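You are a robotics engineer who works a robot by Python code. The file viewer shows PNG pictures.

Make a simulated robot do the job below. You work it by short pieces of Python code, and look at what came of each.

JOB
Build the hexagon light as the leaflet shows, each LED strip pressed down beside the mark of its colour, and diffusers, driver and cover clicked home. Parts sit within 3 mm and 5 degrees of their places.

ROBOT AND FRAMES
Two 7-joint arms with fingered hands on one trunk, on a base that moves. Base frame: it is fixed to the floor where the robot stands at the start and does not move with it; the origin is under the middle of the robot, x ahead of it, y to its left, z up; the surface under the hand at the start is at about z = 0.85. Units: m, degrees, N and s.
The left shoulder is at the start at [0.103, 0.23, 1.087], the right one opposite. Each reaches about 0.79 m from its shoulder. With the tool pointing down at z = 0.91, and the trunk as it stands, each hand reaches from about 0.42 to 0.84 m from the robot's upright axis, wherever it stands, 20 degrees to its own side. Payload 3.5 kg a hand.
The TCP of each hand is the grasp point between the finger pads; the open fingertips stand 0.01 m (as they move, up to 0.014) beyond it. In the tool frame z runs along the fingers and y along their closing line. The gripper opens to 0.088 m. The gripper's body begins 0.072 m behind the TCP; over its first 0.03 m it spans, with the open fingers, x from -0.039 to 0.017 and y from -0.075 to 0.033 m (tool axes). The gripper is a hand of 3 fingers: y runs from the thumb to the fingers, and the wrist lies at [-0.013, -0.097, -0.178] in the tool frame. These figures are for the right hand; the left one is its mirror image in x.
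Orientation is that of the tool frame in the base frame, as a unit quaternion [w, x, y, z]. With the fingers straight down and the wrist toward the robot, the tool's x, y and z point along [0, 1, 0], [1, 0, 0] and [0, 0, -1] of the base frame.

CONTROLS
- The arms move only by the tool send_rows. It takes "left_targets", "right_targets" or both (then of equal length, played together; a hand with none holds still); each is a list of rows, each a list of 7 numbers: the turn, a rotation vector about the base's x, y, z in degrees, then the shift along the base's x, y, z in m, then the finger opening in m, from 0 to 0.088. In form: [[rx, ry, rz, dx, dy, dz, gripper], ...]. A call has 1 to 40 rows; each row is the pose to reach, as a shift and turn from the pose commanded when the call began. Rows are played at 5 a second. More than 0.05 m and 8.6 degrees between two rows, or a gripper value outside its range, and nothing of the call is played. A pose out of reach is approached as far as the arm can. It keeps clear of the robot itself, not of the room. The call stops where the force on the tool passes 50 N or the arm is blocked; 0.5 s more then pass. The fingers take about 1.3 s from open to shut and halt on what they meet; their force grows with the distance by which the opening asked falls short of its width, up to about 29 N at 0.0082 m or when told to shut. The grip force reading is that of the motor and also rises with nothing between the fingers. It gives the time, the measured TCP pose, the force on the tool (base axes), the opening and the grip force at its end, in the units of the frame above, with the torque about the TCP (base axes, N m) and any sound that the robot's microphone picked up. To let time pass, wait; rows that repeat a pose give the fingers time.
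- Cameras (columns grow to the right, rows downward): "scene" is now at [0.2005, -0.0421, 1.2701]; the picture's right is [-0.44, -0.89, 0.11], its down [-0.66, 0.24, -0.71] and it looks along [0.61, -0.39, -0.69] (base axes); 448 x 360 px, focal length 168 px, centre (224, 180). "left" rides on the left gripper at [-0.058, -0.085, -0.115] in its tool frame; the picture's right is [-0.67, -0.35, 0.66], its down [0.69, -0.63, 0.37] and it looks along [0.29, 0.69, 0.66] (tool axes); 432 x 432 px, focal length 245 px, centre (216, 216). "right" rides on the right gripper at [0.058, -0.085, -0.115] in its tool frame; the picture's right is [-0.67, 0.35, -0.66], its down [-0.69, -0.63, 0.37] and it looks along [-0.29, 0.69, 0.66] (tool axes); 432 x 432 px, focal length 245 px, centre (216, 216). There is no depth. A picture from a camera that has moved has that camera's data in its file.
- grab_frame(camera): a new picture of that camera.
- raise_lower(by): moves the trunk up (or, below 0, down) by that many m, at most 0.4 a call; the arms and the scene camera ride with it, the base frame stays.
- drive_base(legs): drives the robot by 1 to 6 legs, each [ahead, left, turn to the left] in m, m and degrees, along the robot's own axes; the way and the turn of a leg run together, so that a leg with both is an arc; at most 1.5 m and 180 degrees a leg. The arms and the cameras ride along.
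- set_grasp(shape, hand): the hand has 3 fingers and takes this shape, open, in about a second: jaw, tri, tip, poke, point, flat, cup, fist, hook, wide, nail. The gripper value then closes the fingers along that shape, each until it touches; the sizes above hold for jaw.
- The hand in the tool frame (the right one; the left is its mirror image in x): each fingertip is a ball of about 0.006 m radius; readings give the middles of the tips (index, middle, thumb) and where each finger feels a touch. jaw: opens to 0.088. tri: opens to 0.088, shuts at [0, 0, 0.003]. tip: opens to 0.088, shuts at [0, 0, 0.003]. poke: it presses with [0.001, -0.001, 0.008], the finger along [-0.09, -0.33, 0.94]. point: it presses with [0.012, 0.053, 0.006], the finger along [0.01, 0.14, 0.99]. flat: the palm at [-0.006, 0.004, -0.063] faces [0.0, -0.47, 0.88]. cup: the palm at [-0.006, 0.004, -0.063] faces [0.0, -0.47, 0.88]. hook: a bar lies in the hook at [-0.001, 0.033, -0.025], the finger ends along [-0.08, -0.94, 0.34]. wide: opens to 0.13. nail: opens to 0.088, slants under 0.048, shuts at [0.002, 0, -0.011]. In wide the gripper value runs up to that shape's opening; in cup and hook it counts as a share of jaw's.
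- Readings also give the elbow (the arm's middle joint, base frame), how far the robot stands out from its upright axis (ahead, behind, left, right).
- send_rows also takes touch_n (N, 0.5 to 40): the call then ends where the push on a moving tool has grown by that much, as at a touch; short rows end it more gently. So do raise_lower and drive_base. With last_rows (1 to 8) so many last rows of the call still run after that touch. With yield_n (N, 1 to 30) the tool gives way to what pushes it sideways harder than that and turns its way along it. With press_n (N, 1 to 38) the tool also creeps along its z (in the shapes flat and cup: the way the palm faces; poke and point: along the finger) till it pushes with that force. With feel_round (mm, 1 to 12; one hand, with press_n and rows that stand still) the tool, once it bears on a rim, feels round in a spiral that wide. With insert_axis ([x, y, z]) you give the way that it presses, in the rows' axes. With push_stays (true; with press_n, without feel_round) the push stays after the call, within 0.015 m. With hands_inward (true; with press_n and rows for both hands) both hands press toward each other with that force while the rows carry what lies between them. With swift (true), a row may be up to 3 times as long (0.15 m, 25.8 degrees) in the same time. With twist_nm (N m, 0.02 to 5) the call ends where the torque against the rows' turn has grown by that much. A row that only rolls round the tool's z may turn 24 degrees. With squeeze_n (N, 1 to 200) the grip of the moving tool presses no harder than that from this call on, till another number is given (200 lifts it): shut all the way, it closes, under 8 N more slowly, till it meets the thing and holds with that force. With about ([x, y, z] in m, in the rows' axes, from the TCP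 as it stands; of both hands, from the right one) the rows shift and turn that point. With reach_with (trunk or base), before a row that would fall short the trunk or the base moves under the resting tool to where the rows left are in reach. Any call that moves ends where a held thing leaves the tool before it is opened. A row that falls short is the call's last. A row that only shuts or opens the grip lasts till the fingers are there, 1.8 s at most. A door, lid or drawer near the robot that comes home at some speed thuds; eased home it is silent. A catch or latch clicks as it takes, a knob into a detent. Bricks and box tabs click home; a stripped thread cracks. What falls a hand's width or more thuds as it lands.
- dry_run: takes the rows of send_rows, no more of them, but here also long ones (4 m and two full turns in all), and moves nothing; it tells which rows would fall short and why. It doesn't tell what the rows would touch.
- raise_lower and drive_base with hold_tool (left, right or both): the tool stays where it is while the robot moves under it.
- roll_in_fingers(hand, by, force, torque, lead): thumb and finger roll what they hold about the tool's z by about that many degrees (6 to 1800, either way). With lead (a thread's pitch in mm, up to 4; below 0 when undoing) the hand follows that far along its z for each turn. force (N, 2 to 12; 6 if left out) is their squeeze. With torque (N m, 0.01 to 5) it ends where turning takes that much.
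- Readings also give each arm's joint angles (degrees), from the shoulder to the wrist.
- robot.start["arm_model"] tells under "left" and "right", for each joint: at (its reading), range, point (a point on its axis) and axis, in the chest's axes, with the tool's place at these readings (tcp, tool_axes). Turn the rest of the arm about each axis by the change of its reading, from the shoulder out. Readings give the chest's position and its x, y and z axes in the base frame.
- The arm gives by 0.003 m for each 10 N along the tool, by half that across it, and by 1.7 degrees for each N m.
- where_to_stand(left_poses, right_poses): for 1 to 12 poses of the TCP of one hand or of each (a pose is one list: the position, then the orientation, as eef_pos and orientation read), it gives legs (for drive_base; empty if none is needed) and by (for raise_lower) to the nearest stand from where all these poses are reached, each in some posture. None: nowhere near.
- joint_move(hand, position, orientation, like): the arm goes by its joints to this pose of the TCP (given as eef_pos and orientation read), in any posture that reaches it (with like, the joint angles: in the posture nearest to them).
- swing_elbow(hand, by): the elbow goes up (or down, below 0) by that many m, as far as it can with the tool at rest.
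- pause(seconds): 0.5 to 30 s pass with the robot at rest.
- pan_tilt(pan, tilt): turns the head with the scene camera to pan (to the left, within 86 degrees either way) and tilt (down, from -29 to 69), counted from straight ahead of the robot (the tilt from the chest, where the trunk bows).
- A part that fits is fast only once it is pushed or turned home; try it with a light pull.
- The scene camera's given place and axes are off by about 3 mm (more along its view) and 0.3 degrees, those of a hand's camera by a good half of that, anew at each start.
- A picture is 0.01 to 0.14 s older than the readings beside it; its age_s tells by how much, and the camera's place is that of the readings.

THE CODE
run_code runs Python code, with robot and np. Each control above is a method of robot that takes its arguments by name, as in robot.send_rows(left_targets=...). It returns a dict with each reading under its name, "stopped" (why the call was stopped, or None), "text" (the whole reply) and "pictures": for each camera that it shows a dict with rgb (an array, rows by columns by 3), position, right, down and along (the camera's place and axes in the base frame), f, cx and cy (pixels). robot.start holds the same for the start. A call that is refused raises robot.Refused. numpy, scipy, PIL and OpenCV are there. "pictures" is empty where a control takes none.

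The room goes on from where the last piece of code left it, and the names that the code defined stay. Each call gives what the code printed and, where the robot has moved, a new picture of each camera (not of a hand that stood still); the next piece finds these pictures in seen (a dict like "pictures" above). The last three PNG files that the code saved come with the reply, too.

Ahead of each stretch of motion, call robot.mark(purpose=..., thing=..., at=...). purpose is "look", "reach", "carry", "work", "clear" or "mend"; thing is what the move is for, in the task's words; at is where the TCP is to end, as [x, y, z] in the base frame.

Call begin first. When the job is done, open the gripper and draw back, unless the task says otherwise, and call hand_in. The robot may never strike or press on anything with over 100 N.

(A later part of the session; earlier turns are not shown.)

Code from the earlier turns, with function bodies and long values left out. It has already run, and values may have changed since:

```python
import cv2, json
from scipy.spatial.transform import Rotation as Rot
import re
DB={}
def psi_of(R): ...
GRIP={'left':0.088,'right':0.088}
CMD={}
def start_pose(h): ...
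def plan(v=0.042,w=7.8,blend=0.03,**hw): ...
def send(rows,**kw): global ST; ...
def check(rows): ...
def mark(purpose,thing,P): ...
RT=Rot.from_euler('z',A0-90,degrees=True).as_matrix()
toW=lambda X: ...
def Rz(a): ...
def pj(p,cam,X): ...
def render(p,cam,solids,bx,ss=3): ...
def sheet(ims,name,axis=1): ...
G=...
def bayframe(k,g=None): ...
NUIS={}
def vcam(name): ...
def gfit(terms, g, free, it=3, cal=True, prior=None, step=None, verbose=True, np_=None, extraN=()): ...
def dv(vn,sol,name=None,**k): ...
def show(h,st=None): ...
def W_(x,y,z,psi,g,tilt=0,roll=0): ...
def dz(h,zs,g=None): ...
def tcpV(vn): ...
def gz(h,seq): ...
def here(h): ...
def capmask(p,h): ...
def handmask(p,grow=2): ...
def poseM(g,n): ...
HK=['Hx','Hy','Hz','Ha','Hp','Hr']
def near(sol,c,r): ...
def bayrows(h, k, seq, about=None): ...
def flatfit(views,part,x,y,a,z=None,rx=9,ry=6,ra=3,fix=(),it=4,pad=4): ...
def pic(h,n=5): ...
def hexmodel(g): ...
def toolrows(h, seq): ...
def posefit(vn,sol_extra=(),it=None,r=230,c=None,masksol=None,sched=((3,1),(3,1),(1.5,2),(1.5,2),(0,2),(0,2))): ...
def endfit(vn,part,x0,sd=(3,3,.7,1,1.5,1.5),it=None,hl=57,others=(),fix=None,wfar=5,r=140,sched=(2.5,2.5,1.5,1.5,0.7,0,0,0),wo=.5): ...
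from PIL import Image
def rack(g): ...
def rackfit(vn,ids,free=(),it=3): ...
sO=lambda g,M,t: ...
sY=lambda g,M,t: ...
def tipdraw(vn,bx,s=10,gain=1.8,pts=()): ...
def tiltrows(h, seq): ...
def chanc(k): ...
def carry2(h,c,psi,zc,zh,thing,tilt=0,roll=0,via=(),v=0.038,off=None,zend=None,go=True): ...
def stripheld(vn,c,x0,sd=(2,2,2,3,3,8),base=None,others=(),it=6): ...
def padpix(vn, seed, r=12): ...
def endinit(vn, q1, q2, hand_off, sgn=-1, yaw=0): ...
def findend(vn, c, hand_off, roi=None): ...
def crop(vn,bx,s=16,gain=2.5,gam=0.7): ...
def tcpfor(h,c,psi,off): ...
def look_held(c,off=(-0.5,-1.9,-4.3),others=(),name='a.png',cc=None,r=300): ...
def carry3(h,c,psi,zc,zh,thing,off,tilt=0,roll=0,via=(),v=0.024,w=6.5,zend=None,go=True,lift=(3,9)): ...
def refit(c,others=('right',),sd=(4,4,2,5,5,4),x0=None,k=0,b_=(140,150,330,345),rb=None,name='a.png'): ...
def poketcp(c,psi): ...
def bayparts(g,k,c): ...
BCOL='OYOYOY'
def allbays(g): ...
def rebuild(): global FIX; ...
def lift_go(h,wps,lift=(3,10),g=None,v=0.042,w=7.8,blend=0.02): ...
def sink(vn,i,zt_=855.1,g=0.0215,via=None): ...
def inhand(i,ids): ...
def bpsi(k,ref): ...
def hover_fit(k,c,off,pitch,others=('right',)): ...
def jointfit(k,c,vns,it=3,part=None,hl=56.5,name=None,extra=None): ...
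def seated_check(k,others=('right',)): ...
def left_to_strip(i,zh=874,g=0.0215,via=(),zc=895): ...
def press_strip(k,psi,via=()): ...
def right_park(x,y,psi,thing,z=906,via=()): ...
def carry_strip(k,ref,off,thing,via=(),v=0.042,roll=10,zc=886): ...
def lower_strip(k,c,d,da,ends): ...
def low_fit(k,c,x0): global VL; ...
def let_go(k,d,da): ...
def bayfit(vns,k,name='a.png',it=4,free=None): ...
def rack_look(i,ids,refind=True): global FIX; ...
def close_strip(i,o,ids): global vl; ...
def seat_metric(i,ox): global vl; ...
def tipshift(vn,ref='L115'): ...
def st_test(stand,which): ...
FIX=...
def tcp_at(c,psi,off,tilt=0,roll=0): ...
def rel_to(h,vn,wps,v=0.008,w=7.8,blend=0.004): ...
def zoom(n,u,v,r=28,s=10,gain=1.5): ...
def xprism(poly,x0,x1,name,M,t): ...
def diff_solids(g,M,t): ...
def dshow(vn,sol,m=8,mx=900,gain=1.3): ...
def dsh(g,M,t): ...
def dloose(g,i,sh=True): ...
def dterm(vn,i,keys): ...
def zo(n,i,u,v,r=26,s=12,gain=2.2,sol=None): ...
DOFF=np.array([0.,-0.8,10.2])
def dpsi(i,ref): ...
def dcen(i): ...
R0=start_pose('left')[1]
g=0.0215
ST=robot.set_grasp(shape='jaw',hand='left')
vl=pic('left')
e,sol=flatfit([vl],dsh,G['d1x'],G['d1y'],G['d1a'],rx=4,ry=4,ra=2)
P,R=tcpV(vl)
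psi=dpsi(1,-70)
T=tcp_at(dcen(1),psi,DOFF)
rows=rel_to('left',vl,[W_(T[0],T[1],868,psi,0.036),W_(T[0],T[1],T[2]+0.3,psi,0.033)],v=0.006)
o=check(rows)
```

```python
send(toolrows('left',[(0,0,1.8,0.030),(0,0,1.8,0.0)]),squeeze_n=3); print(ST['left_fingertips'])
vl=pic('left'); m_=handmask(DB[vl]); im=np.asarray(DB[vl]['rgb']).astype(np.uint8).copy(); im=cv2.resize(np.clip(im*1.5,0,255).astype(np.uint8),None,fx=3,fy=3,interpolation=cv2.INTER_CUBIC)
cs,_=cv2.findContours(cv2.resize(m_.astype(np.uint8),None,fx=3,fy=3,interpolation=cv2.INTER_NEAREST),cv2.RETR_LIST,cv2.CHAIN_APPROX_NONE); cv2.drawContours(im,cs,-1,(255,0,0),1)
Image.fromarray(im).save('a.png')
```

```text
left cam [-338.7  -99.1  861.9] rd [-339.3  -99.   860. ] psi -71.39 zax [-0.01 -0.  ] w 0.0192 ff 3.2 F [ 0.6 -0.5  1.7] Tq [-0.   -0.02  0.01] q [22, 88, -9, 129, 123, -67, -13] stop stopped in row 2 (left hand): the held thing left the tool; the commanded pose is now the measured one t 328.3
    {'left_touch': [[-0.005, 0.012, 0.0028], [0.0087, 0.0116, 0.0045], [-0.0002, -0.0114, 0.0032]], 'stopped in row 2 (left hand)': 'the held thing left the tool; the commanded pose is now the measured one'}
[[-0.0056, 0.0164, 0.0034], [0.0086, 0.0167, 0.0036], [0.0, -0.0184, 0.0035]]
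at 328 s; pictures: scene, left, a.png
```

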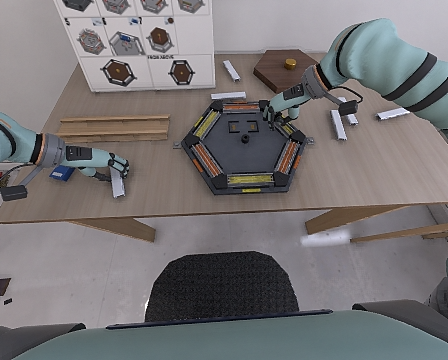

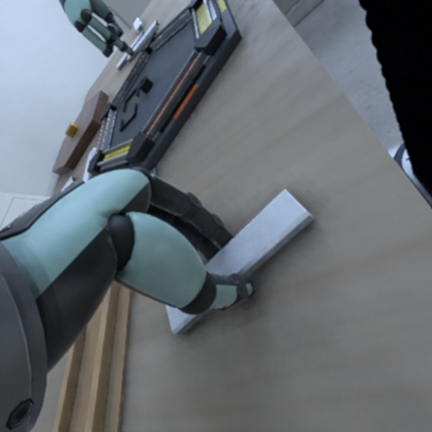

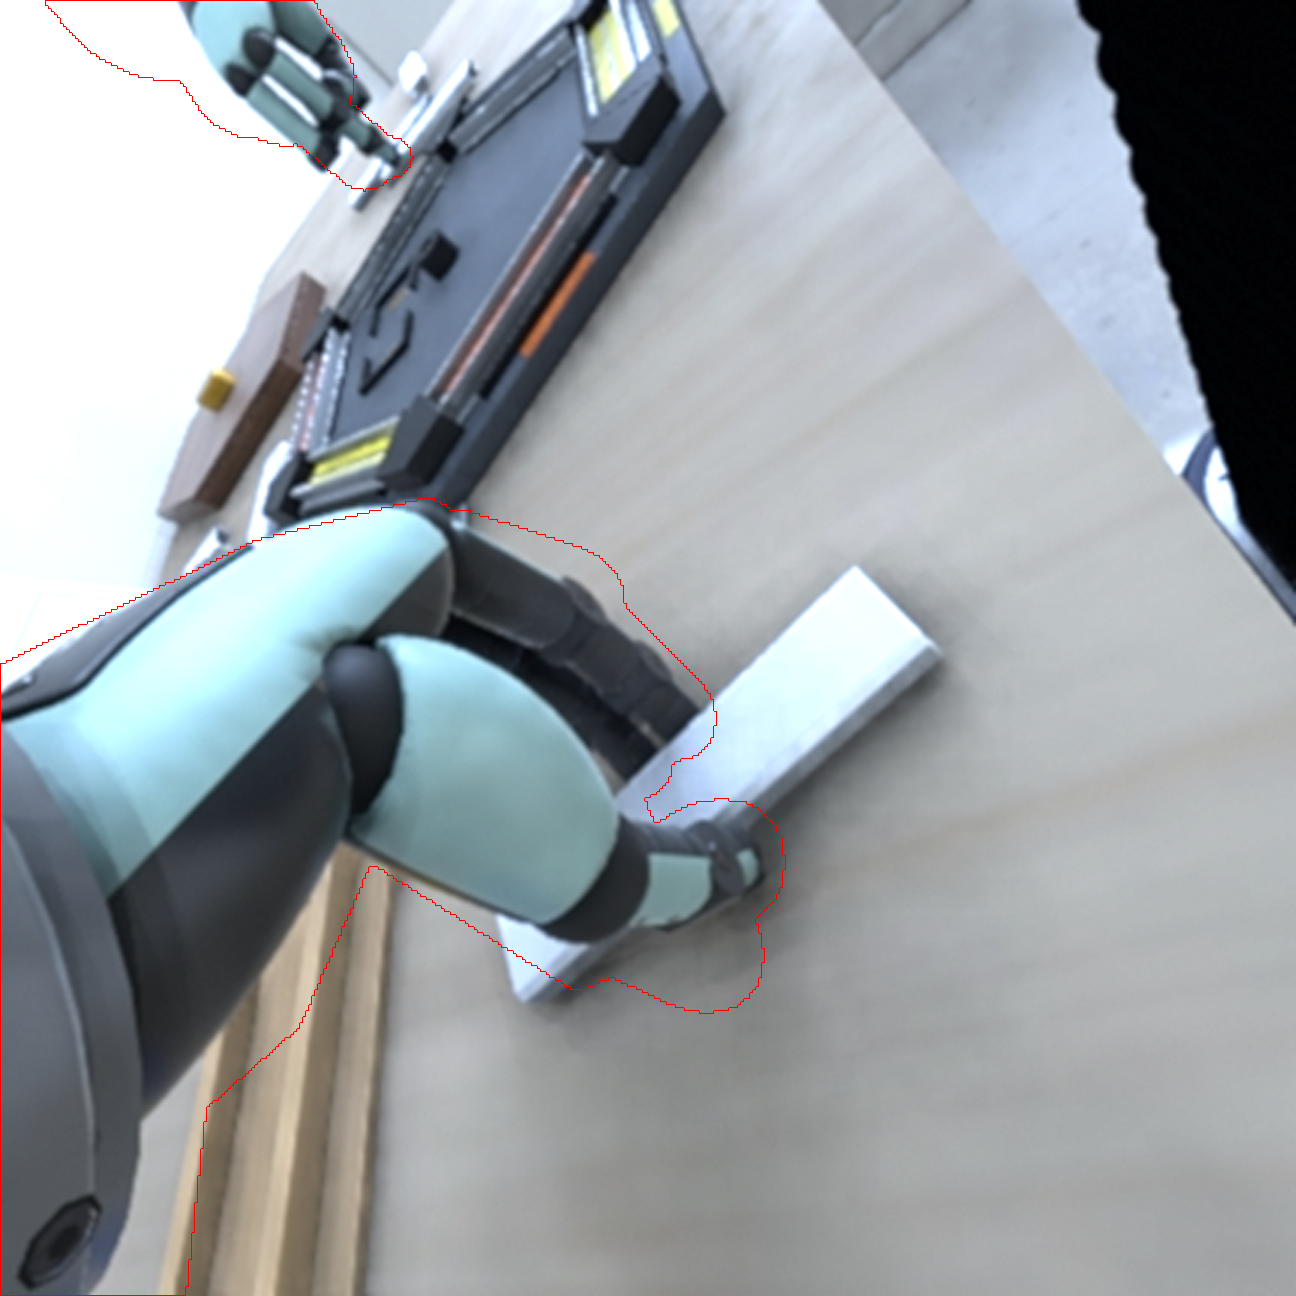

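```python
JP=np.array([(0,712),(250,542),(360,505),(420,498),(457,523),(567,570),(612,617),(657,647),(708,712),(627,790),(622,812),(660,819),(705,813),(735,818),(762,812),(776,850),(768,884),(707,918),(672,935),(635,935),(590,950),(540,938),(350,845),(332,853),(148,1120),(138,1240),(98,1296),(0,1296)])/3.
_handmask0=handmask
def handmask(p,grow=2):
    if 'hmask' in p: return p['hmask']
    h=p['cam']
    if h!='scene' and p['st'][h+'_shape']=='jaw' and 0.016<p['st'][h+'_width']<0.025:
        Q=JP if h=='left' else np.c_[432-4.7-JP[:,0],JP[:,1]-2]
        if h=='right': Q[JP[:,0]==0,0]=432
        mm=np.zeros((432,432),np.uint8); cv2.fillPoly(mm,[np.round(Q*16).astype(int)],1,cv2.LINE_8,4)
        m=cv2.dilate(mm,np.ones((5,5),np.uint8))>0; m=m|capmask(p,'right' if h=='left' else 'left'); p['hmask']=m; return m
    return _handmask0(p,grow)
DB[vl].pop('hmask',None)
posefit(vl,dloose(G,1),c=np.array([-100,0,865.]),r=420); P,R=tcpV(vl); print(P)
e,sol=flatfit([vl],dsh,G['d1x'],G['d1y'],G['d1a'],rx=2,ry=2,ra=1); print(R.T@(np.r_[e[:2],G['zt']]-P), e[2]-180-psi_of(RT@R))
sol=endfit(vl,dsh,[e[0],e[1],G['zt'],e[2],0,0],sd=(2,2,2,2,2,3),wfar=1,sched=(1.5,0.7,0,0,0)); print([round(G[k],2) for k in HK])
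sheet([dshow(vl,sol[-8:],mx=1200)],'a.png')
```

```text
[-339.7945  -98.7224  861.4032]
fit [-341.4   -98.91  108.71] last [-0.02 -0.    0.01] rms [4.6]
[ 0.3163 -1.5603 12.5162] 0.1172169451867262
   in hand [ 0.12 -2.09 11.82] yaw -0.11 last [-0.03 -0.06  0.04 -0.03  0.01  0.13] sd [0.17 0.13 0.2  0.23 0.26 0.59]
[np.float64(-341.84), np.float64(-99.26), np.float64(849.58), np.float64(108.48), np.float64(0.55), np.float64(-0.06)]
at 328 s; pictures: a.png
```

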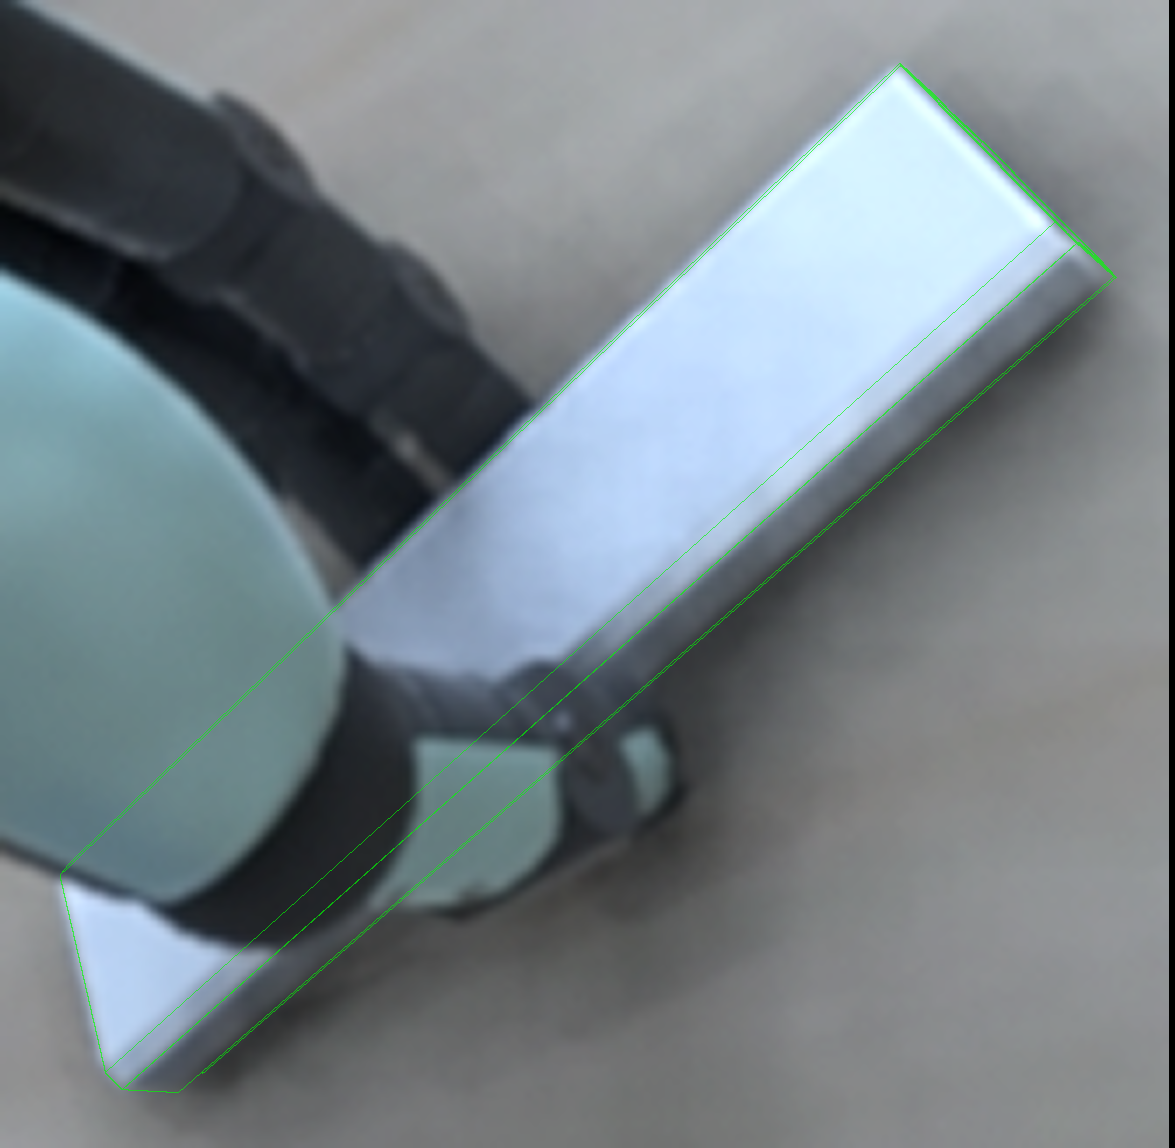

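```python
def carry_diff(h,k,ref,off,via=(),z0=17.5,zc=900,sq=3,v=0.042,dyaw=0,other=None):
    c,a=chanc(k); psi=bpsi(k,ref)-dyaw; P,a0=here(h); R0=start_pose(h)[1]; lift=(3,10)
    T=tcp_at([c[0],c[1],G['zp']+z0],psi,off)
    CMD[h]=(toW(P+[0,0,lift[-1]]),R0)
    try: rows=plan(v=v,w=7.4,blend=0.014,**{h:[(toW([P[0],P[1],zc-4]),R0,0)]+list(via)+[W_(T[0],T[1],zc,psi,0),W_(*T,psi,0)]})
    finally: CMD.pop(h)
    R_=np.array(rows[h+'_targets']); R_[:,5]+=lift[-1]/1000; R_[:,6]=0; mid=R_[-1]*.72+R_[-2]*.28
    rows={h+'_targets':gz(h,[(z,0.) for z in lift])[h+'_targets']+R_[:-1].tolist()+[mid.tolist(),R_[-1].tolist()]}; o=check(rows)
    if 'every row' not in o['text']: return False
    mark('carry','diffuser',toW(T-[0,0,z0-7])); send(rows,squeeze_n=sq); print(ST[h+'_fingertips']); return ST['stopped'] is None
HOFF=np.array([0.2,-1.8,12.1])
ok=carry_diff('left',4,-60,HOFF); print(ok)
```

```text
11 rows; every row is in reach
left cam [-107.4  -61.3  887.9] rd [-108.2  -61.5  887.6] psi -60.23 zax [-0.34 -0.04] w 0.02 ff 3.0 F [-0.3 -0.3  0.3] Tq [ 0.03 -0.03  0.01] q [74, 50, -49, 128, 92, -87, 54] stop None t 331.4
    {'left_touch': [[-0.0051, 0.0123, 0.0037], [0.0087, 0.0121, 0.0029], [-0.0003, -0.0117, 0.0026]]}
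[[-0.0042, 0.0161, 0.0041], [0.0089, 0.0157, 0.0038], [0.0, -0.0166, 0.0029]]
True
at 331 s; pictures: scene, left
```

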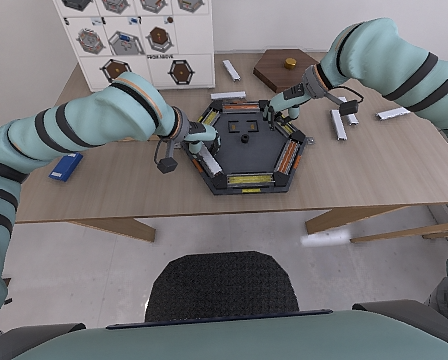

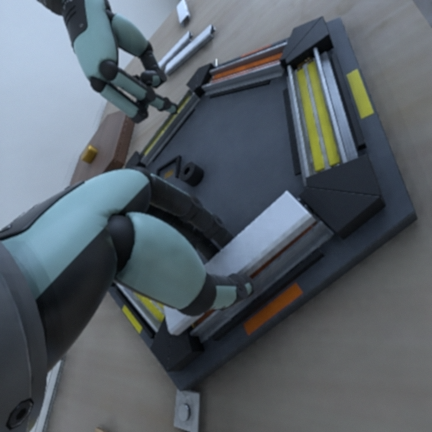

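```python
DIN={}; LOOSE={2,3,4,5,6}
def dbay(g,k):
    M,t=bayframe(k,g); n='b%d'%k; Mc=M@Rz(g[n+'a']); tc=M@np.array([g[n+'x'],124.3+g[n+'y'],0])+t; m='e%d'%k
    return diff_solids(g,Mc@Rz(g[m+'a'])@Rot.from_euler('YX',[g[m+'p'],g[m+'r']],degrees=True).as_matrix(),Mc@np.array([g[m+'x'],g[m+'y'],g[m+'z']])+tc)
def allbays(g):
    S_=[]
    for k in range(6): S_+=(bayparts(g,k,None)+dbay(g,k)) if k in DIN else bayparts(g,k,BCOL[k])
    return S_
dpart=lambda g:diff_solids(g,*poseM(g,'H'))
def dmeasure(h,k,off,two=True,name='a.png'):
    global VH,VO
    o_='right' if h=='left' else 'left'; VH=pic(h); P,R=tcpV(VH); ps=psi_of(RT@R); x=P+R@np.array(off); s0=diff_solids(G,Rz(ps),x)
    posefit(VH,s0); vns=[VH]; P,R=tcpV(VH); x=P+R@np.array(off)
    if two: VO=pic(o_); posefit(VO,s0,c=np.array([0,0,865.]),r=300); vns.append(VO)
    endfit(VH,diff_solids,[*x,ps,0,0],sd=(1.5,1.5,1,2,3,4),wfar=1,others=vns[1:],sched=(1.5,1.5,0.7,0,0))
    d,da,ends=jointfit(k,None,vns,it=2,part=dpart,hl=56.75,name=name); P,R=tcpV(VH)
    return d,da,ends,R.T@(poseM(G,'H')[1]-P)
d,da,ends,HOFF=dmeasure('left',4,HOFF)
```

```text
   in hand [ 1.1  -1.12 12.85] yaw 0.64 last [-0.06 -0.01 -0.11  0.02  0.08 -0.45] sd [0.1  0.08 0.1  0.1  0.1  0.55]
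  channel [0.44, -0.03, 0.02] | part vs channel [ 1.17 -0.03 14.34] yaw 0.59 pitch 3.18 roll -1.07 near [-55.49  -0.61  11.19] far [57.83  0.56 17.49] | in hand [ 1.11 -1.26 12.86]
at 331 s; pictures: a.png
```

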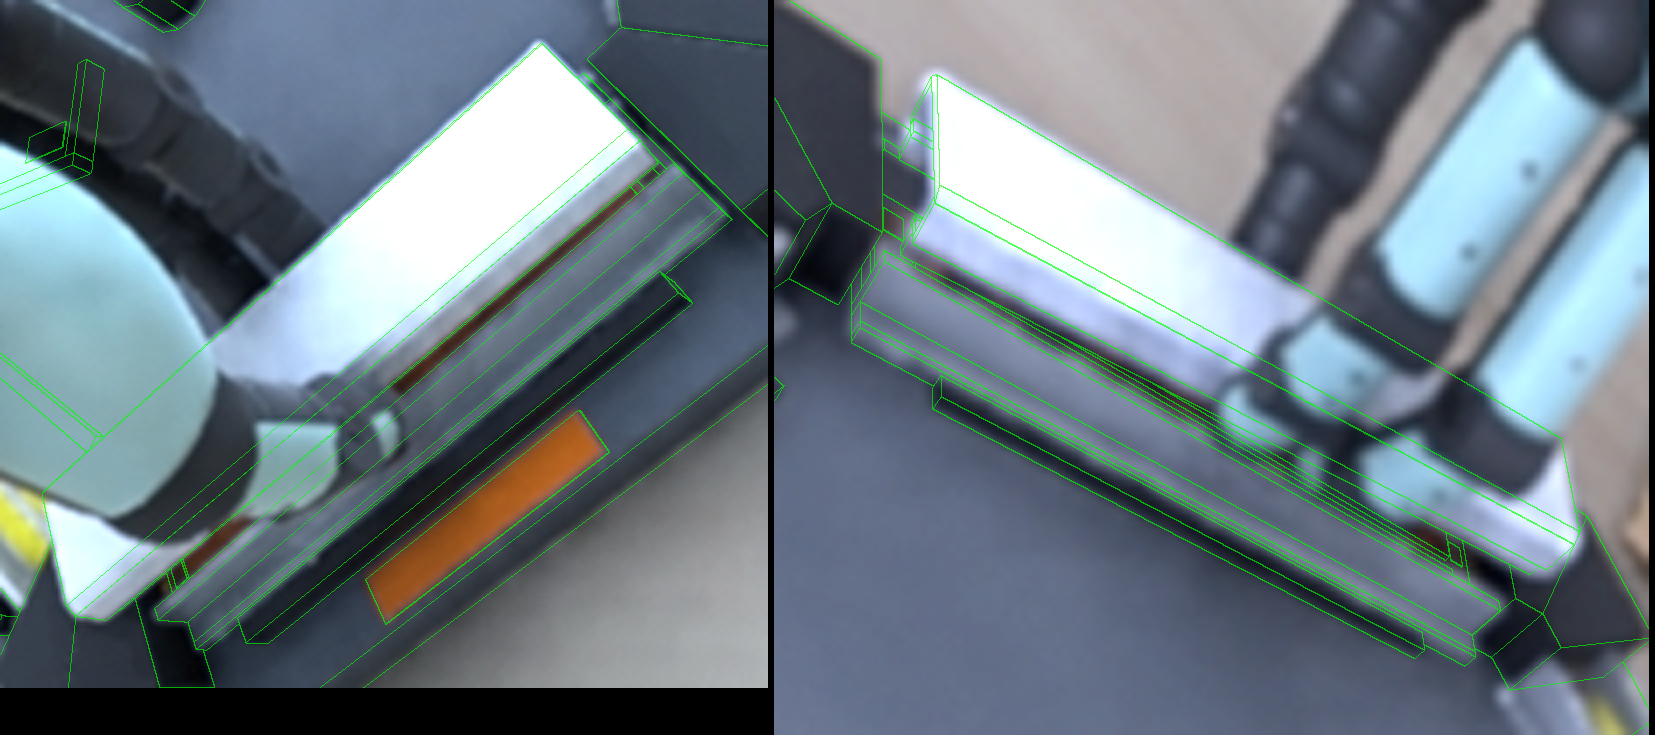

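```python
mark('carry','diffuser',toW([-107.4,-62,880]))
send(bayrows('left',4,[(-1.3,0.1,-0.4,-0.6),(-1.3,0.1,-2.2,-0.6),(-1.3,0.1,-4.0,-0.6)]))
d,da,ends,HOFF=dmeasure('left',4,HOFF)
```

```text
left cam [-108.8  -63.2  884.1] rd [-108.6  -62.9  882.8] psi -60.71 zax [-0.41 -0.19] w 0.0199 ff 3.1 F [-0.6  0.6 -0.1] Tq [0.02 0.01 0.01] q [73, 50, -50, 128, 91, -87, 53] stop None t 332.2
    {'left_touch': [[-0.0054, 0.0118, 0.0038], [0.009, 0.0119, 0.0025], [-0.0002, -0.0121, 0.0024]]}
   in hand [ 1.06 -1.04 12.87] yaw 0.61 last [-0.1  -0.04 -0.    0.08  0.08 -0.31] sd [0.11 0.09 0.09 0.12 0.11 0.53]
  channel [0.39, -0.29, 0.16] | part vs channel [ 0.56  0.91 10.8 ] yaw 0.02 pitch 2.98 roll -1.09 near [-56.12   0.89   7.85] far [57.23  0.93 13.76] | in hand [ 1.04 -1.22 12.79]
at 332 s; pictures: scene, left, a.png
```

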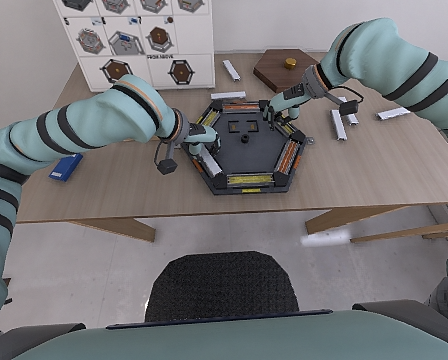

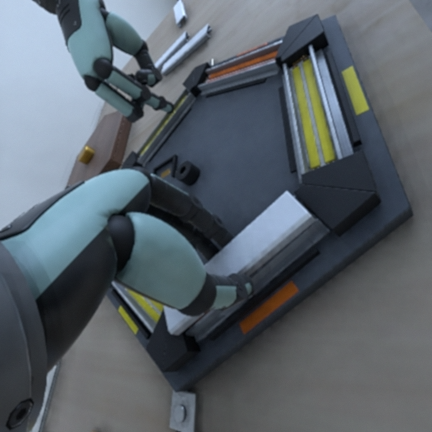

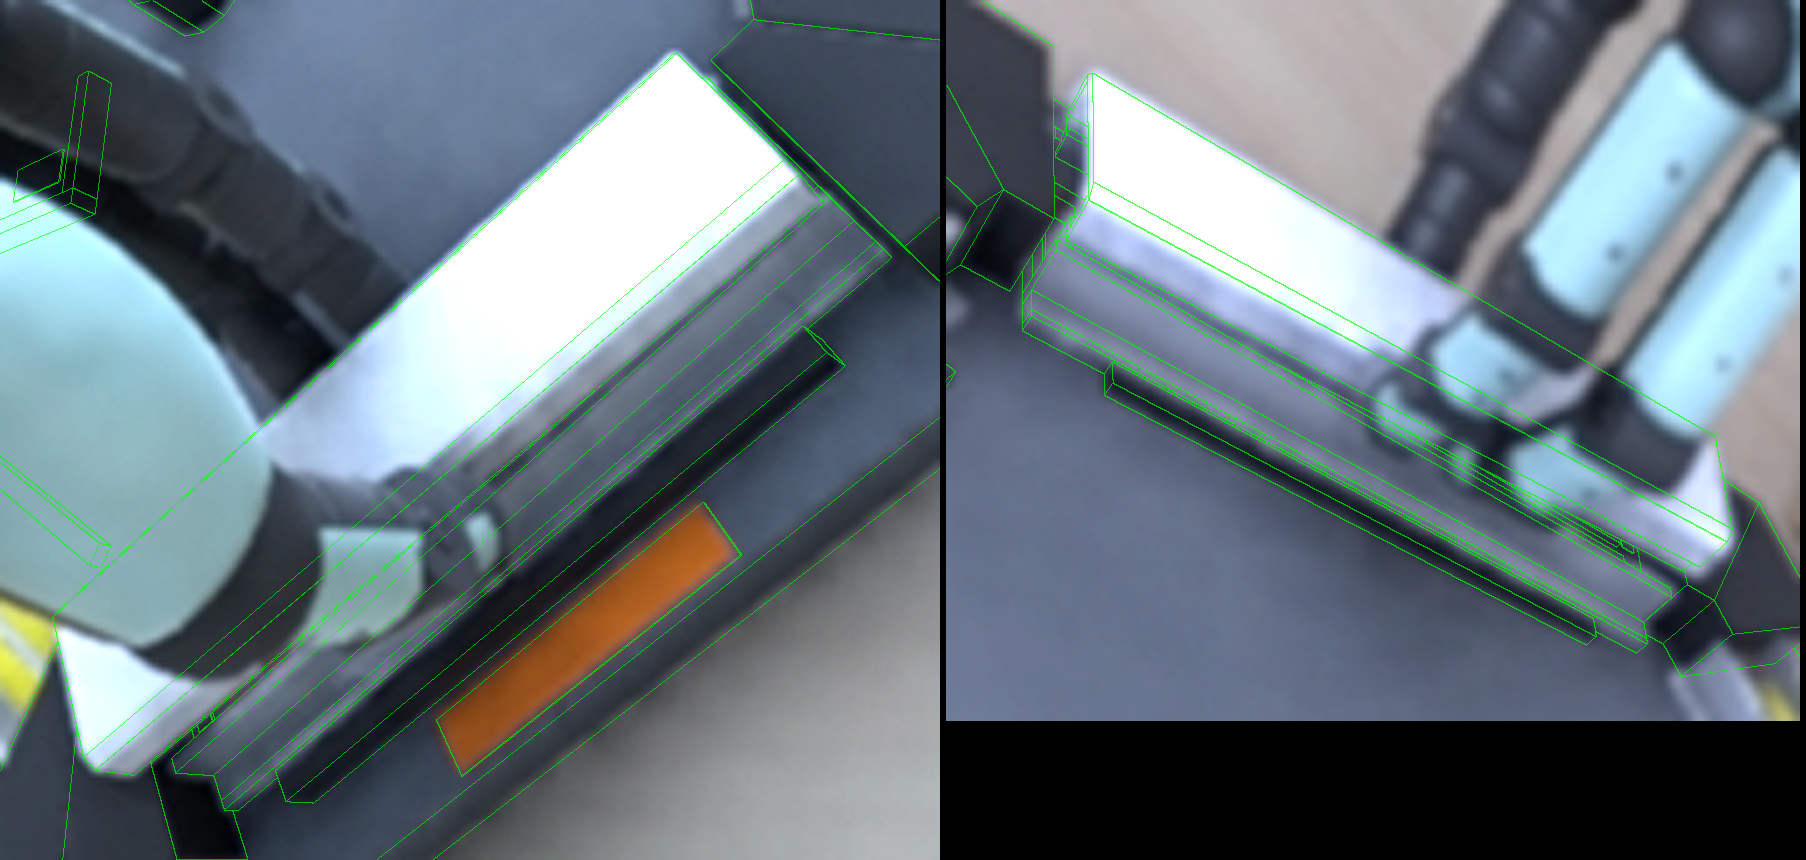

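```python
send(bayrows('left',4,[(-0.2,-0.5,-1.6,0),(-0.2,-0.5,-3.2,0),(-0.2,-0.5,-3.2,0,0.031)]))
def dcheck(h,k,z0=7.5,two=True,fresh=True,name='a.png',it=3):
    global VH,VO
    o_='right' if h=='left' else 'left'; m='e%d'%k; n='b%d'%k
    if k not in DIN: G.update({m+'x':0.,m+'y':0.,m+'z':z0,m+'a':0.,m+'p':0.,m+'r':0.}); DIN[k]=True
    rebuild(); cc=chanc(k)[0]
    if fresh:
        VH=pic(h); posefit(VH,dbay(G,k))
        if two: VO=pic(o_); posefit(VO,dbay(G,k),c=np.array([0,0,865.]),r=300)
    vns=[VH]+([VO] if two else []); keys=[m+q for q in 'xyzapr']+[n+q for q in 'xya']; inb=lambda g:bayparts(g,k,None)+dbay(g,k); terms=[]
    for vn in vns:
        terms.append((vn,lambda g:near(hexmodel(g),cc,150)+inb(g),keys,dict(focus=inb,pad=4)))
        lab,_=render(DB[vn],vcam(vn),inb(G),(0,0,432,432),1); mk=cv2.dilate((lab>0).astype(np.uint8),np.ones((7,7),np.uint8))>0
        terms.append((vn,lambda g:near(hexmodel(g)+FIX,cc,230),[],dict(pad=4,mask=mk)))
    pr={q:(G[q],s) for q,s in zip(keys,(1.5,1,2,1,2,3,.3,.3,.15))}
    gfit(terms,G,keys,it=it,cal=False,prior=pr,np_=np.array([1.,1,1,.08,.08,.08]),step={n+'a':.3,m+'a':.3,m+'p':.4,m+'r':1.5},verbose=1); rebuild()
    ims=[]
    for vn in vns:
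        q=np.vstack([pj(DB[vn],vcam(vn),s['V'])[0] for s in inb(G)]); b=np.r_[q.min(0)-10,q.max(0)+10].astype(int).clip(0,432); s=int(min(8,950/max(b[2]-b[0],b[3]-b[1])))
        ims.append(dv(vn,near(hexmodel(G),cc,150)+inb(G),s=s,gain=1.5,bx=tuple(b)))
    sheet(ims,name)
dcheck('left',4)
```

```text
left cam [-105.9  -62.7  881.3] rd [-107.4  -63.8  881.4] psi -60.74 zax [-0.28 -0.2 ] w 0.0289 ff 0.0 F [-0.6 -0.5  0. ] Tq [0.01 0.02 0.  ] q [73, 49, -50, 127, 90, -87, 53] stop None t 333.7
e4x=-0.19(0.07) e4y=0.55(0.08) e4z=7.85(0.05) e4a=0.17(0.07) e4p=-0.47(0.05) e4r=-1.31(0.23) b4x=0.84(0.05) b4y=-0.59(0.07) b4a=0.18(0.06)
rms ['L179 3.5', 'L179 4.4', 'R180 4.6', 'R180 5.0'] last step 0.11
at 334 s; pictures: scene, left, a.png
```

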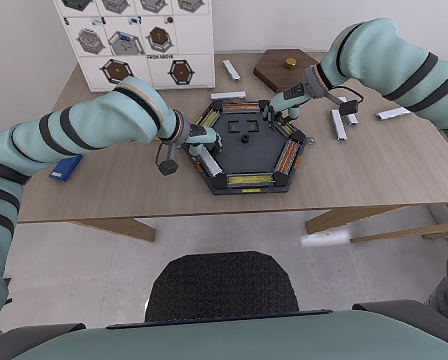

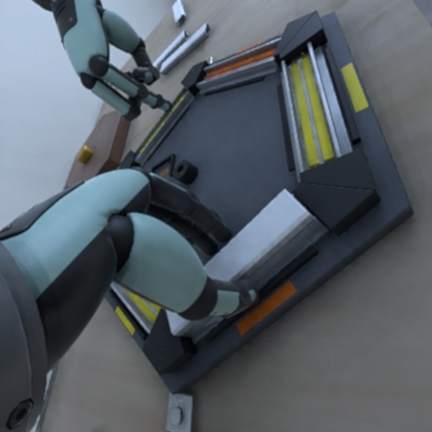

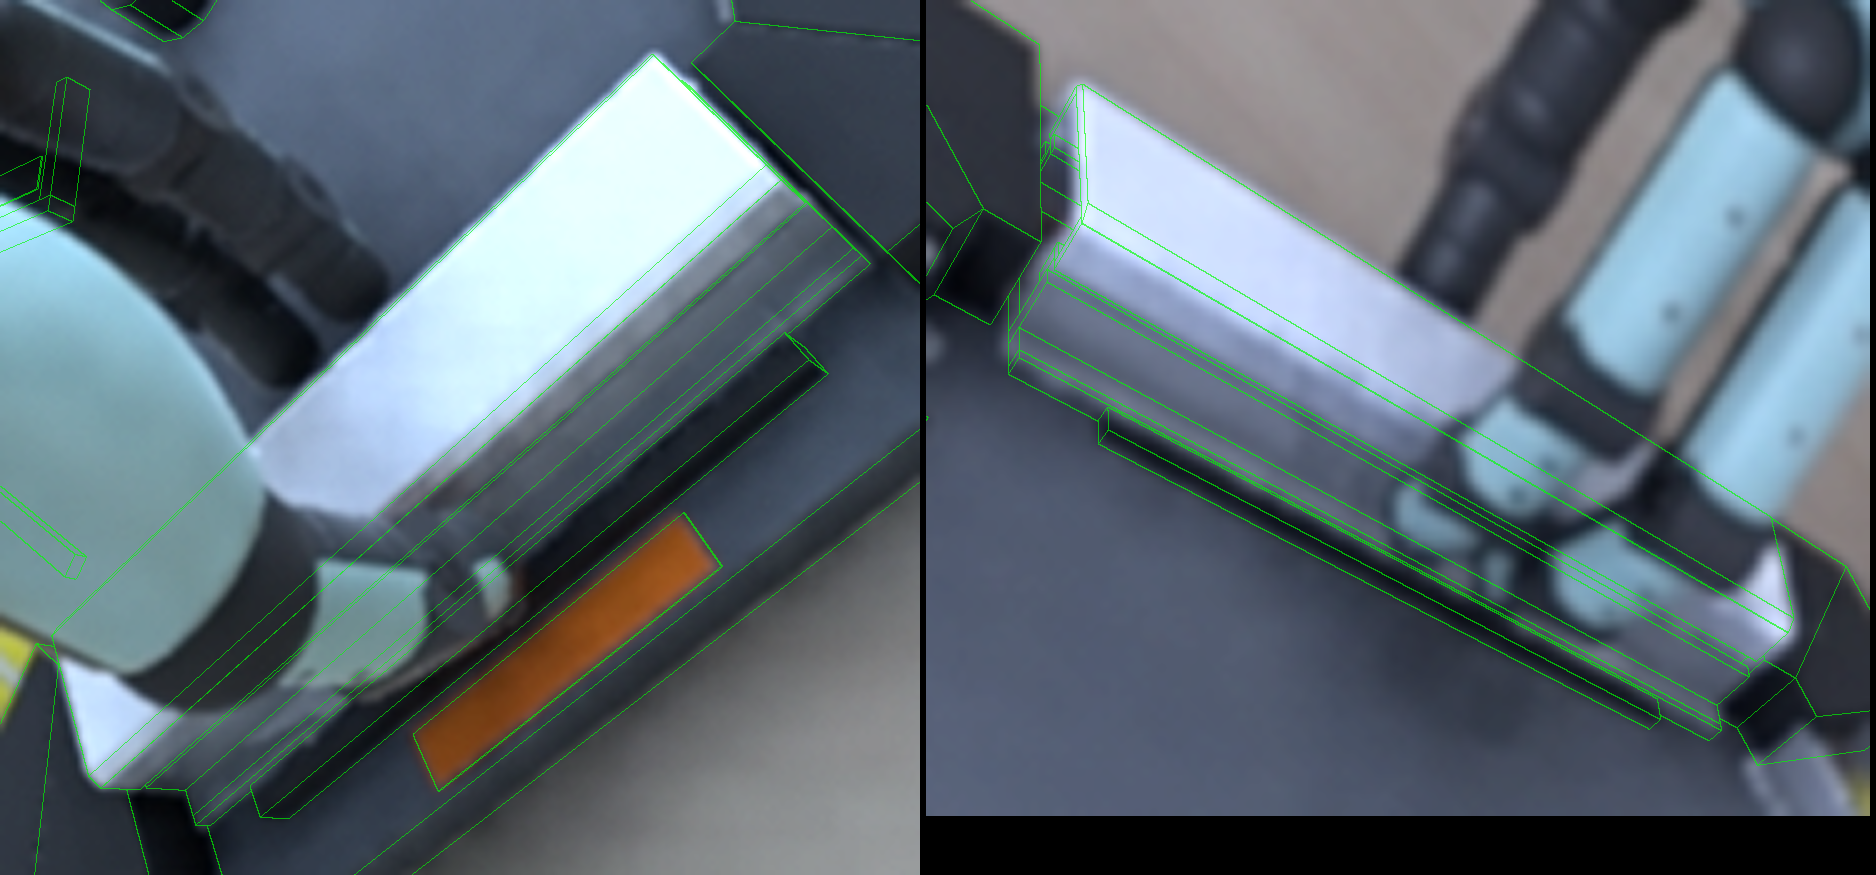

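```python
def dpress(h,k,touch=16,depth=9):
    P,R=tcpV(VH); c,a=chanc(k); M,_=bayframe(k); tip=P+R@np.array([2. if h=='left' else -2.,-0.8,0]); e=M.T@(c-tip)
    up=G['zp']+G['e%dz'%k]+G['d_H']+11.3+2.2-P[2]; g=GRIP[h]; print('  up %.1f'%up,'shift',e[:2].round(1)); e[0]=0
    mark('work','diffuser',toW([c[0],c[1],G['zp']+6.4+12.4+11]))
    send(bayrows(h,k,[(0,0,up*.5,0,g),(e[0],e[1],up,0,g),(e[0],e[1],up,0,0.0)]),squeeze_n=8)
    send(dz(h,[-z for z in np.arange(1.6,depth+2.3,1.6)]),touch_n=touch)
dpress('left',4)
```

```text
  up 13.4 shift [-0.9  0. ]
left cam [-107.2  -62.5  894.8] rd [-108.4  -62.4  895.2] psi -60.66 zax [-0.39 -0.27] w 0.0 ff 7.2 F [ 0.3 -0.2  0.6] Tq [ 0.    0.   -0.03] q [75, 50, -49, 127, 93, -88, 54] stop None t 335.9
left cam [-107.8  -62.9  889.9] rd [-108.   -62.3  889.6] psi -60.66 zax [-0.26 -0.14] w 0.0 ff 7.9 F [-3.5 -1.9 14.1] Tq [-0.05  0.1  -0.01] q [74, 50, -50, 127, 92, -87, 53] stop None t 337.4
    {'left_touch': [None, None, [-0.0011, -0.0057, 0.0081]], 'heard': 'snap'}
at 338 s; pictures: scene, left
```

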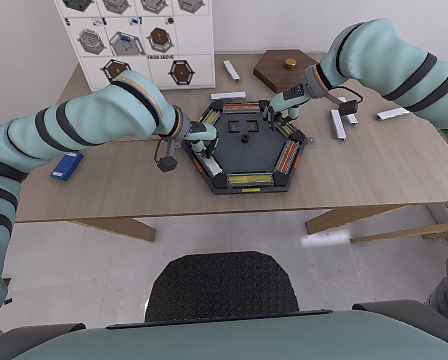

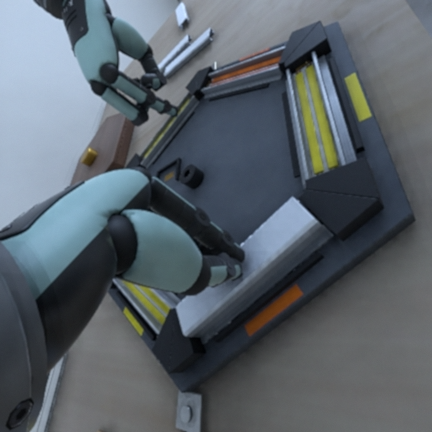

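```python
G['e4z']=6.6; dcheck('left',4)
```

```text
e4x=-0.11(0.10) e4y=0.48(0.10) e4z=6.41(0.06) e4a=-0.09(0.09) e4p=-0.51(0.06) e4r=-1.64(0.28) b4x=0.96(0.06) b4y=-0.53(0.08) b4a=0.19(0.07)
rms ['L181 3.9', 'L181 4.3', 'R182 4.2', 'R182 5.0'] last step 0.06
at 338 s; pictures: a.png
```

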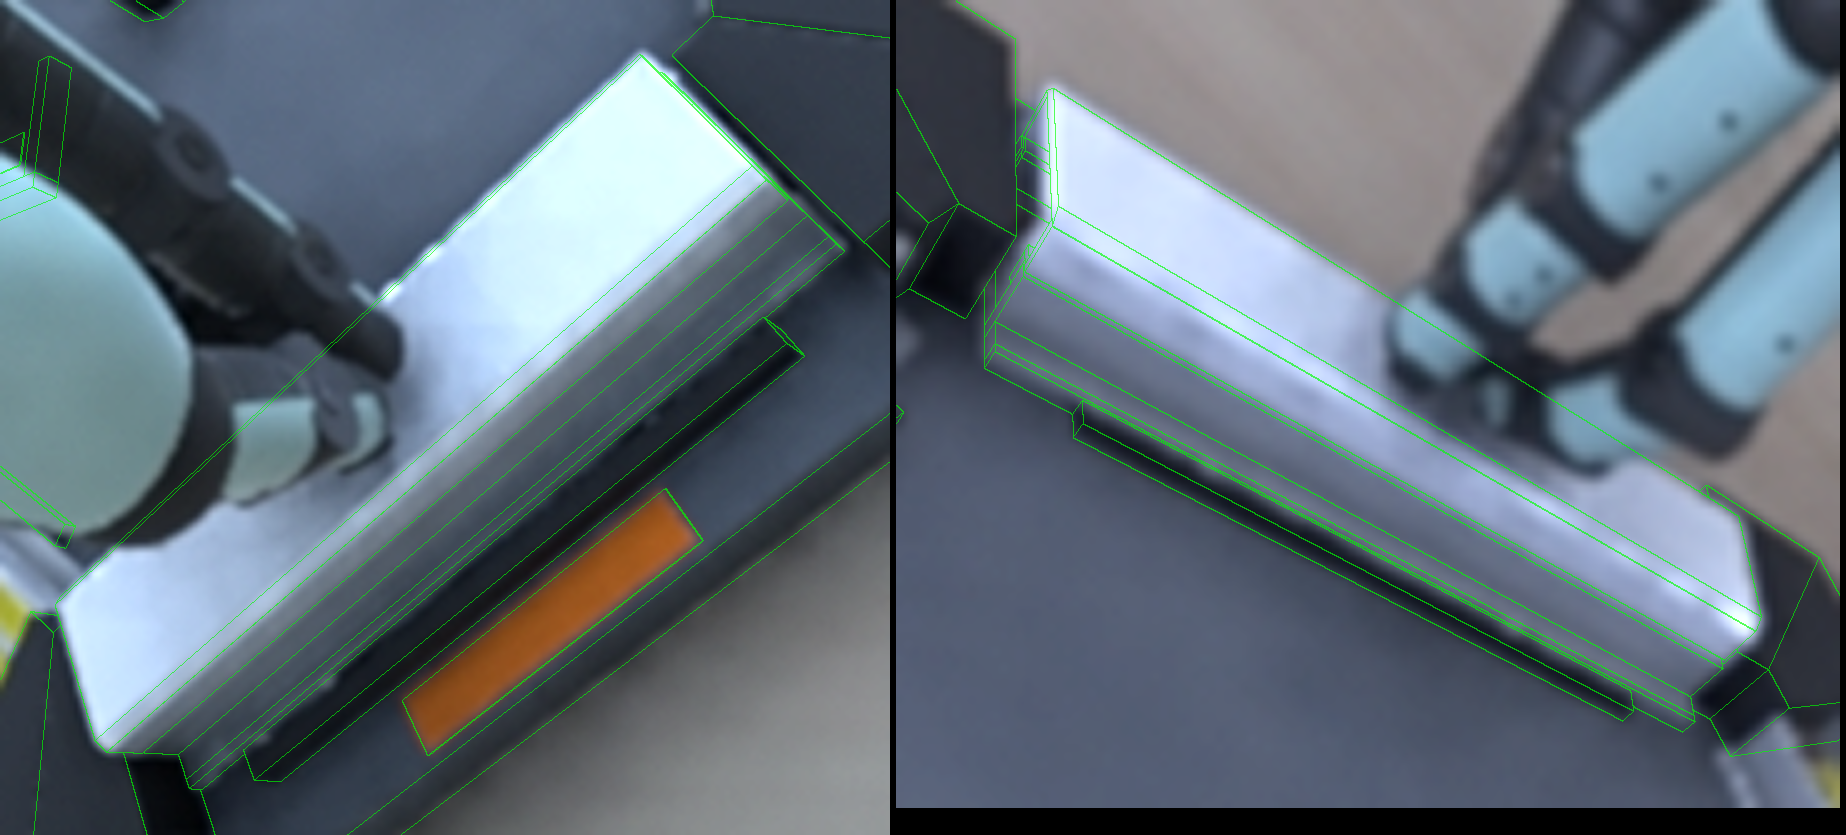

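```python
G0=dict(G); DIN.pop(4); rebuild(); NS={k:v.copy() for k,v in NUIS.items()}
for vn in ('L175','L177'):
    G.update(b4x=0.44,b4y=-0.03,b4a=0.02); rebuild()
    P,R=tcpV(vn); ps=psi_of(RT@R); x=P+R@np.array([0.2,-1.8,12.1])
    endfit(vn,diff_solids,[*x,ps,0,0],sd=(1.5,1.5,1,2,3,4),wfar=1,sched=(1.5,1.5,0.7,0,0))
    jointfit(4,None,[vn],it=3,part=dpart,hl=56.75)
G.clear(); G.update(G0); DIN[4]=True; rebuild(); NUIS.update(NS)
print([(k,[round(float(G['b%d%s'%(k,q)]),2) for q in 'xya']) for k in range(6)])
print({k:round(float(v),1) for k,v in G.items() if not re.match(r'^[bdtes]\d',k) and k[:2] not in('d_','s_','k_')})
```

```text
in hand [ 0.91 -1.49 11.95] yaw 0.26 last [-0.02 -0.05  0.04 -0.04 -0.03 -0.09] sd [0.12 0.11 0.14 0.14 0.17 0.58]
  channel [0.37, 0.05, 0.04] | part vs channel [ 1.03  0.13 15.18] yaw 0.23 pitch 2.52 roll 0.25 near [-55.67  -0.1   12.68] far [57.72  0.36 17.68] | in hand [ 0.91 -1.47 12.  ]
   in hand [ 0.7  -2.01 11.56] yaw -0.00 last [-0.01  0.01 -0.05  0.03  0.04 -0.12] sd [0.11 0.11 0.14 0.14 0.17 0.54]
  channel [0.23, 0.2, 0.17] | part vs channel [ 0.45  1.39 11.91] yaw -0.61 pitch 1.95 roll -1.48 near [-56.27   2.     9.98] far [57.16  0.79 13.84] | in hand [ 0.73 -2.13 11.72]
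[(0, [0.11, 0.64, -0.26]), (1, [0.56, 1.49, 0.16]), (2, [0.17, 1.42, -0.15]), (3, [-0.73, 0.23, 0.2]), (4, [0.96, -0.53, 0.19]), (5, [-0.65, -0.29, -0.09])]
{'hx': -0.9, 'hy': -1.1, 'ha': -0.2, 'zt': 848.9, 'hp': 12.0, 'ap': 157.9, 'ri0': 102.8, 'ri1': 106.7, 'ro0': 143.0, 'ro1': 147.2, 'rl': 44.8, 'rh': 2.5, 'm0': 149.1, 'm1': 156.4, 'ml': 22.4, 'bf': 58.5, 'bh': 13.2, 'dy': 50.0, 'dx0': 40.5, 'dw0': 18.2, 'dt': 3.5, 'dh': 6.3, 'dg': 12.6, 'px': 28.2, 'pw': 4.0, 'pl': 8.0, 'bo': 11.5, 'boh': 14.0, 'c_hl': 57.1, 'c_fw': 17.0, 'c_ft': 2.8, 'c_wi': 9.9, 'c_wo': 12.1, 'c_wh': 10.1, 'c1x': -260.7, 'c1y': -70.8, 'c1a': 85.8, 'c2x': 360.7, 'c2y': -77.7, 'c2a': 96.9, 'c3x': 473.9, 'c3y': -28.1, 'c3a': -40.2, 'c4x': 491.0, 'c4y': -122.5, 'c4a': 3.9, 'c5x': 181.2, 'c5y': 126.6, 'c5a': 42.7, 'c6x': 432.1, 'c6y': 345.0, 'c6a': -12.5, 'Hx': -109.8, 'Hy': -62.4, 'Hz': 871.6, 'Ha': -60.0, 'Hp': 3.0, 'Hr': -1.1, 'roh': 5.6, 'mh': 0.3, 'c_ff': 3.0, 'zp': 860.8}
at 338 s; pictures: none, as the robot has not moved
```

```python
psi=dpsi(4,80); T=tcp_at(dcen(4),psi,(0,-0.8,10.8)); Pl,al=here('left')
rows=plan(v=0.042,blend=0.015,right=[W_(T[0]-12,T[1]-3,902,psi,GRIP['right']),W_(T[0],T[1],884,psi,GRIP['right'])],left=[W_(Pl[0],Pl[1],903,al,0.01),W_(Pl[0]-2,Pl[1]+4,910,al,0.034)])
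n=len(rows['left_targets']); L=gz('left',[(6,0.),(14,0.012),(20,0.024)]+[(22,0.034)]*(n-3))['left_targets']; rows['left_targets']=L
o=check(rows)
if 'every row' in o['text']:
    mark('reach','diffuser',toW(T)); send(rows)
    ST=robot.set_grasp(shape='jaw',hand='right'); GRIP['right']=0.088; show('right')
def dlook(h,i,r=420,c=(0,0,865.)):
    global VH
    VH=pic(h); posefit(VH,dloose(G,i),c=np.array(c,float),r=r); nb=[s for j in LOOSE if j!=i for s in dloose(G,j)]
    e,sol=flatfit([VH],dsh,G['d%dx'%i],G['d%dy'%i],G['d%da'%i],rx=4,ry=4,ra=2,fix=near(nb+hexmodel(G),dcen(i),120)); G['d%dx'%i],G['d%dy'%i],G['d%da'%i]=e
    P,R=tcpV(VH); print(VH,'tcp',P.round(1),'in hand',(R.T@(dcen(i)-P)).round(2),'yaw %.2f'%((e[2]-psi_of(RT@R)+90)%180-90))
    sheet([dshow(VH,sol)],'a.png')
dlook('right',4)
```

```text
7 rows; every row is in reach
right cam [288.9  51.6 882.8] rd [288.3  52.4 883.8] psi 82.82 zax [ 0.08 -0.05] w 0.0 ff 0.0 F [-0.8 -0.6  0.2] Tq [-0.01 -0.01  0.02] q [62, 78, -40, 76, 150, -99, -42] stop None t 340.0
left cam [-108.1  -63.   905. ] rd [-106.9  -62.7  905. ] psi -60.60 zax [-0.39 -0.19] w 0.0326 ff 0.0 F [-0.1 -0.   0.1] Tq [-0.01 -0.01  0.02] q [77, 51, -49, 127, 95, -88, 54] stop None t 340.0
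right cam [289.   51.7 882.8] rd [288.4  52.4 883.7] psi 82.81 zax [ 0.08 -0.05] w 0.0826 ff 0.1 F [-0.3 -1.1 -0.9] Tq [-0.02 -0.02  0.01] q [62, 78, -40, 76, 150, -99, -42] stop None t 340.9
fit [291.95  51.4   82.83] last [-0.01 -0.01  0.01] rms [3.9]
R183 tcp [289.8  51.6 883.2] in hand [-0.04 -2.1  34.31] yaw 0.00
at 341 s; pictures: scene, right, left, a.png
```

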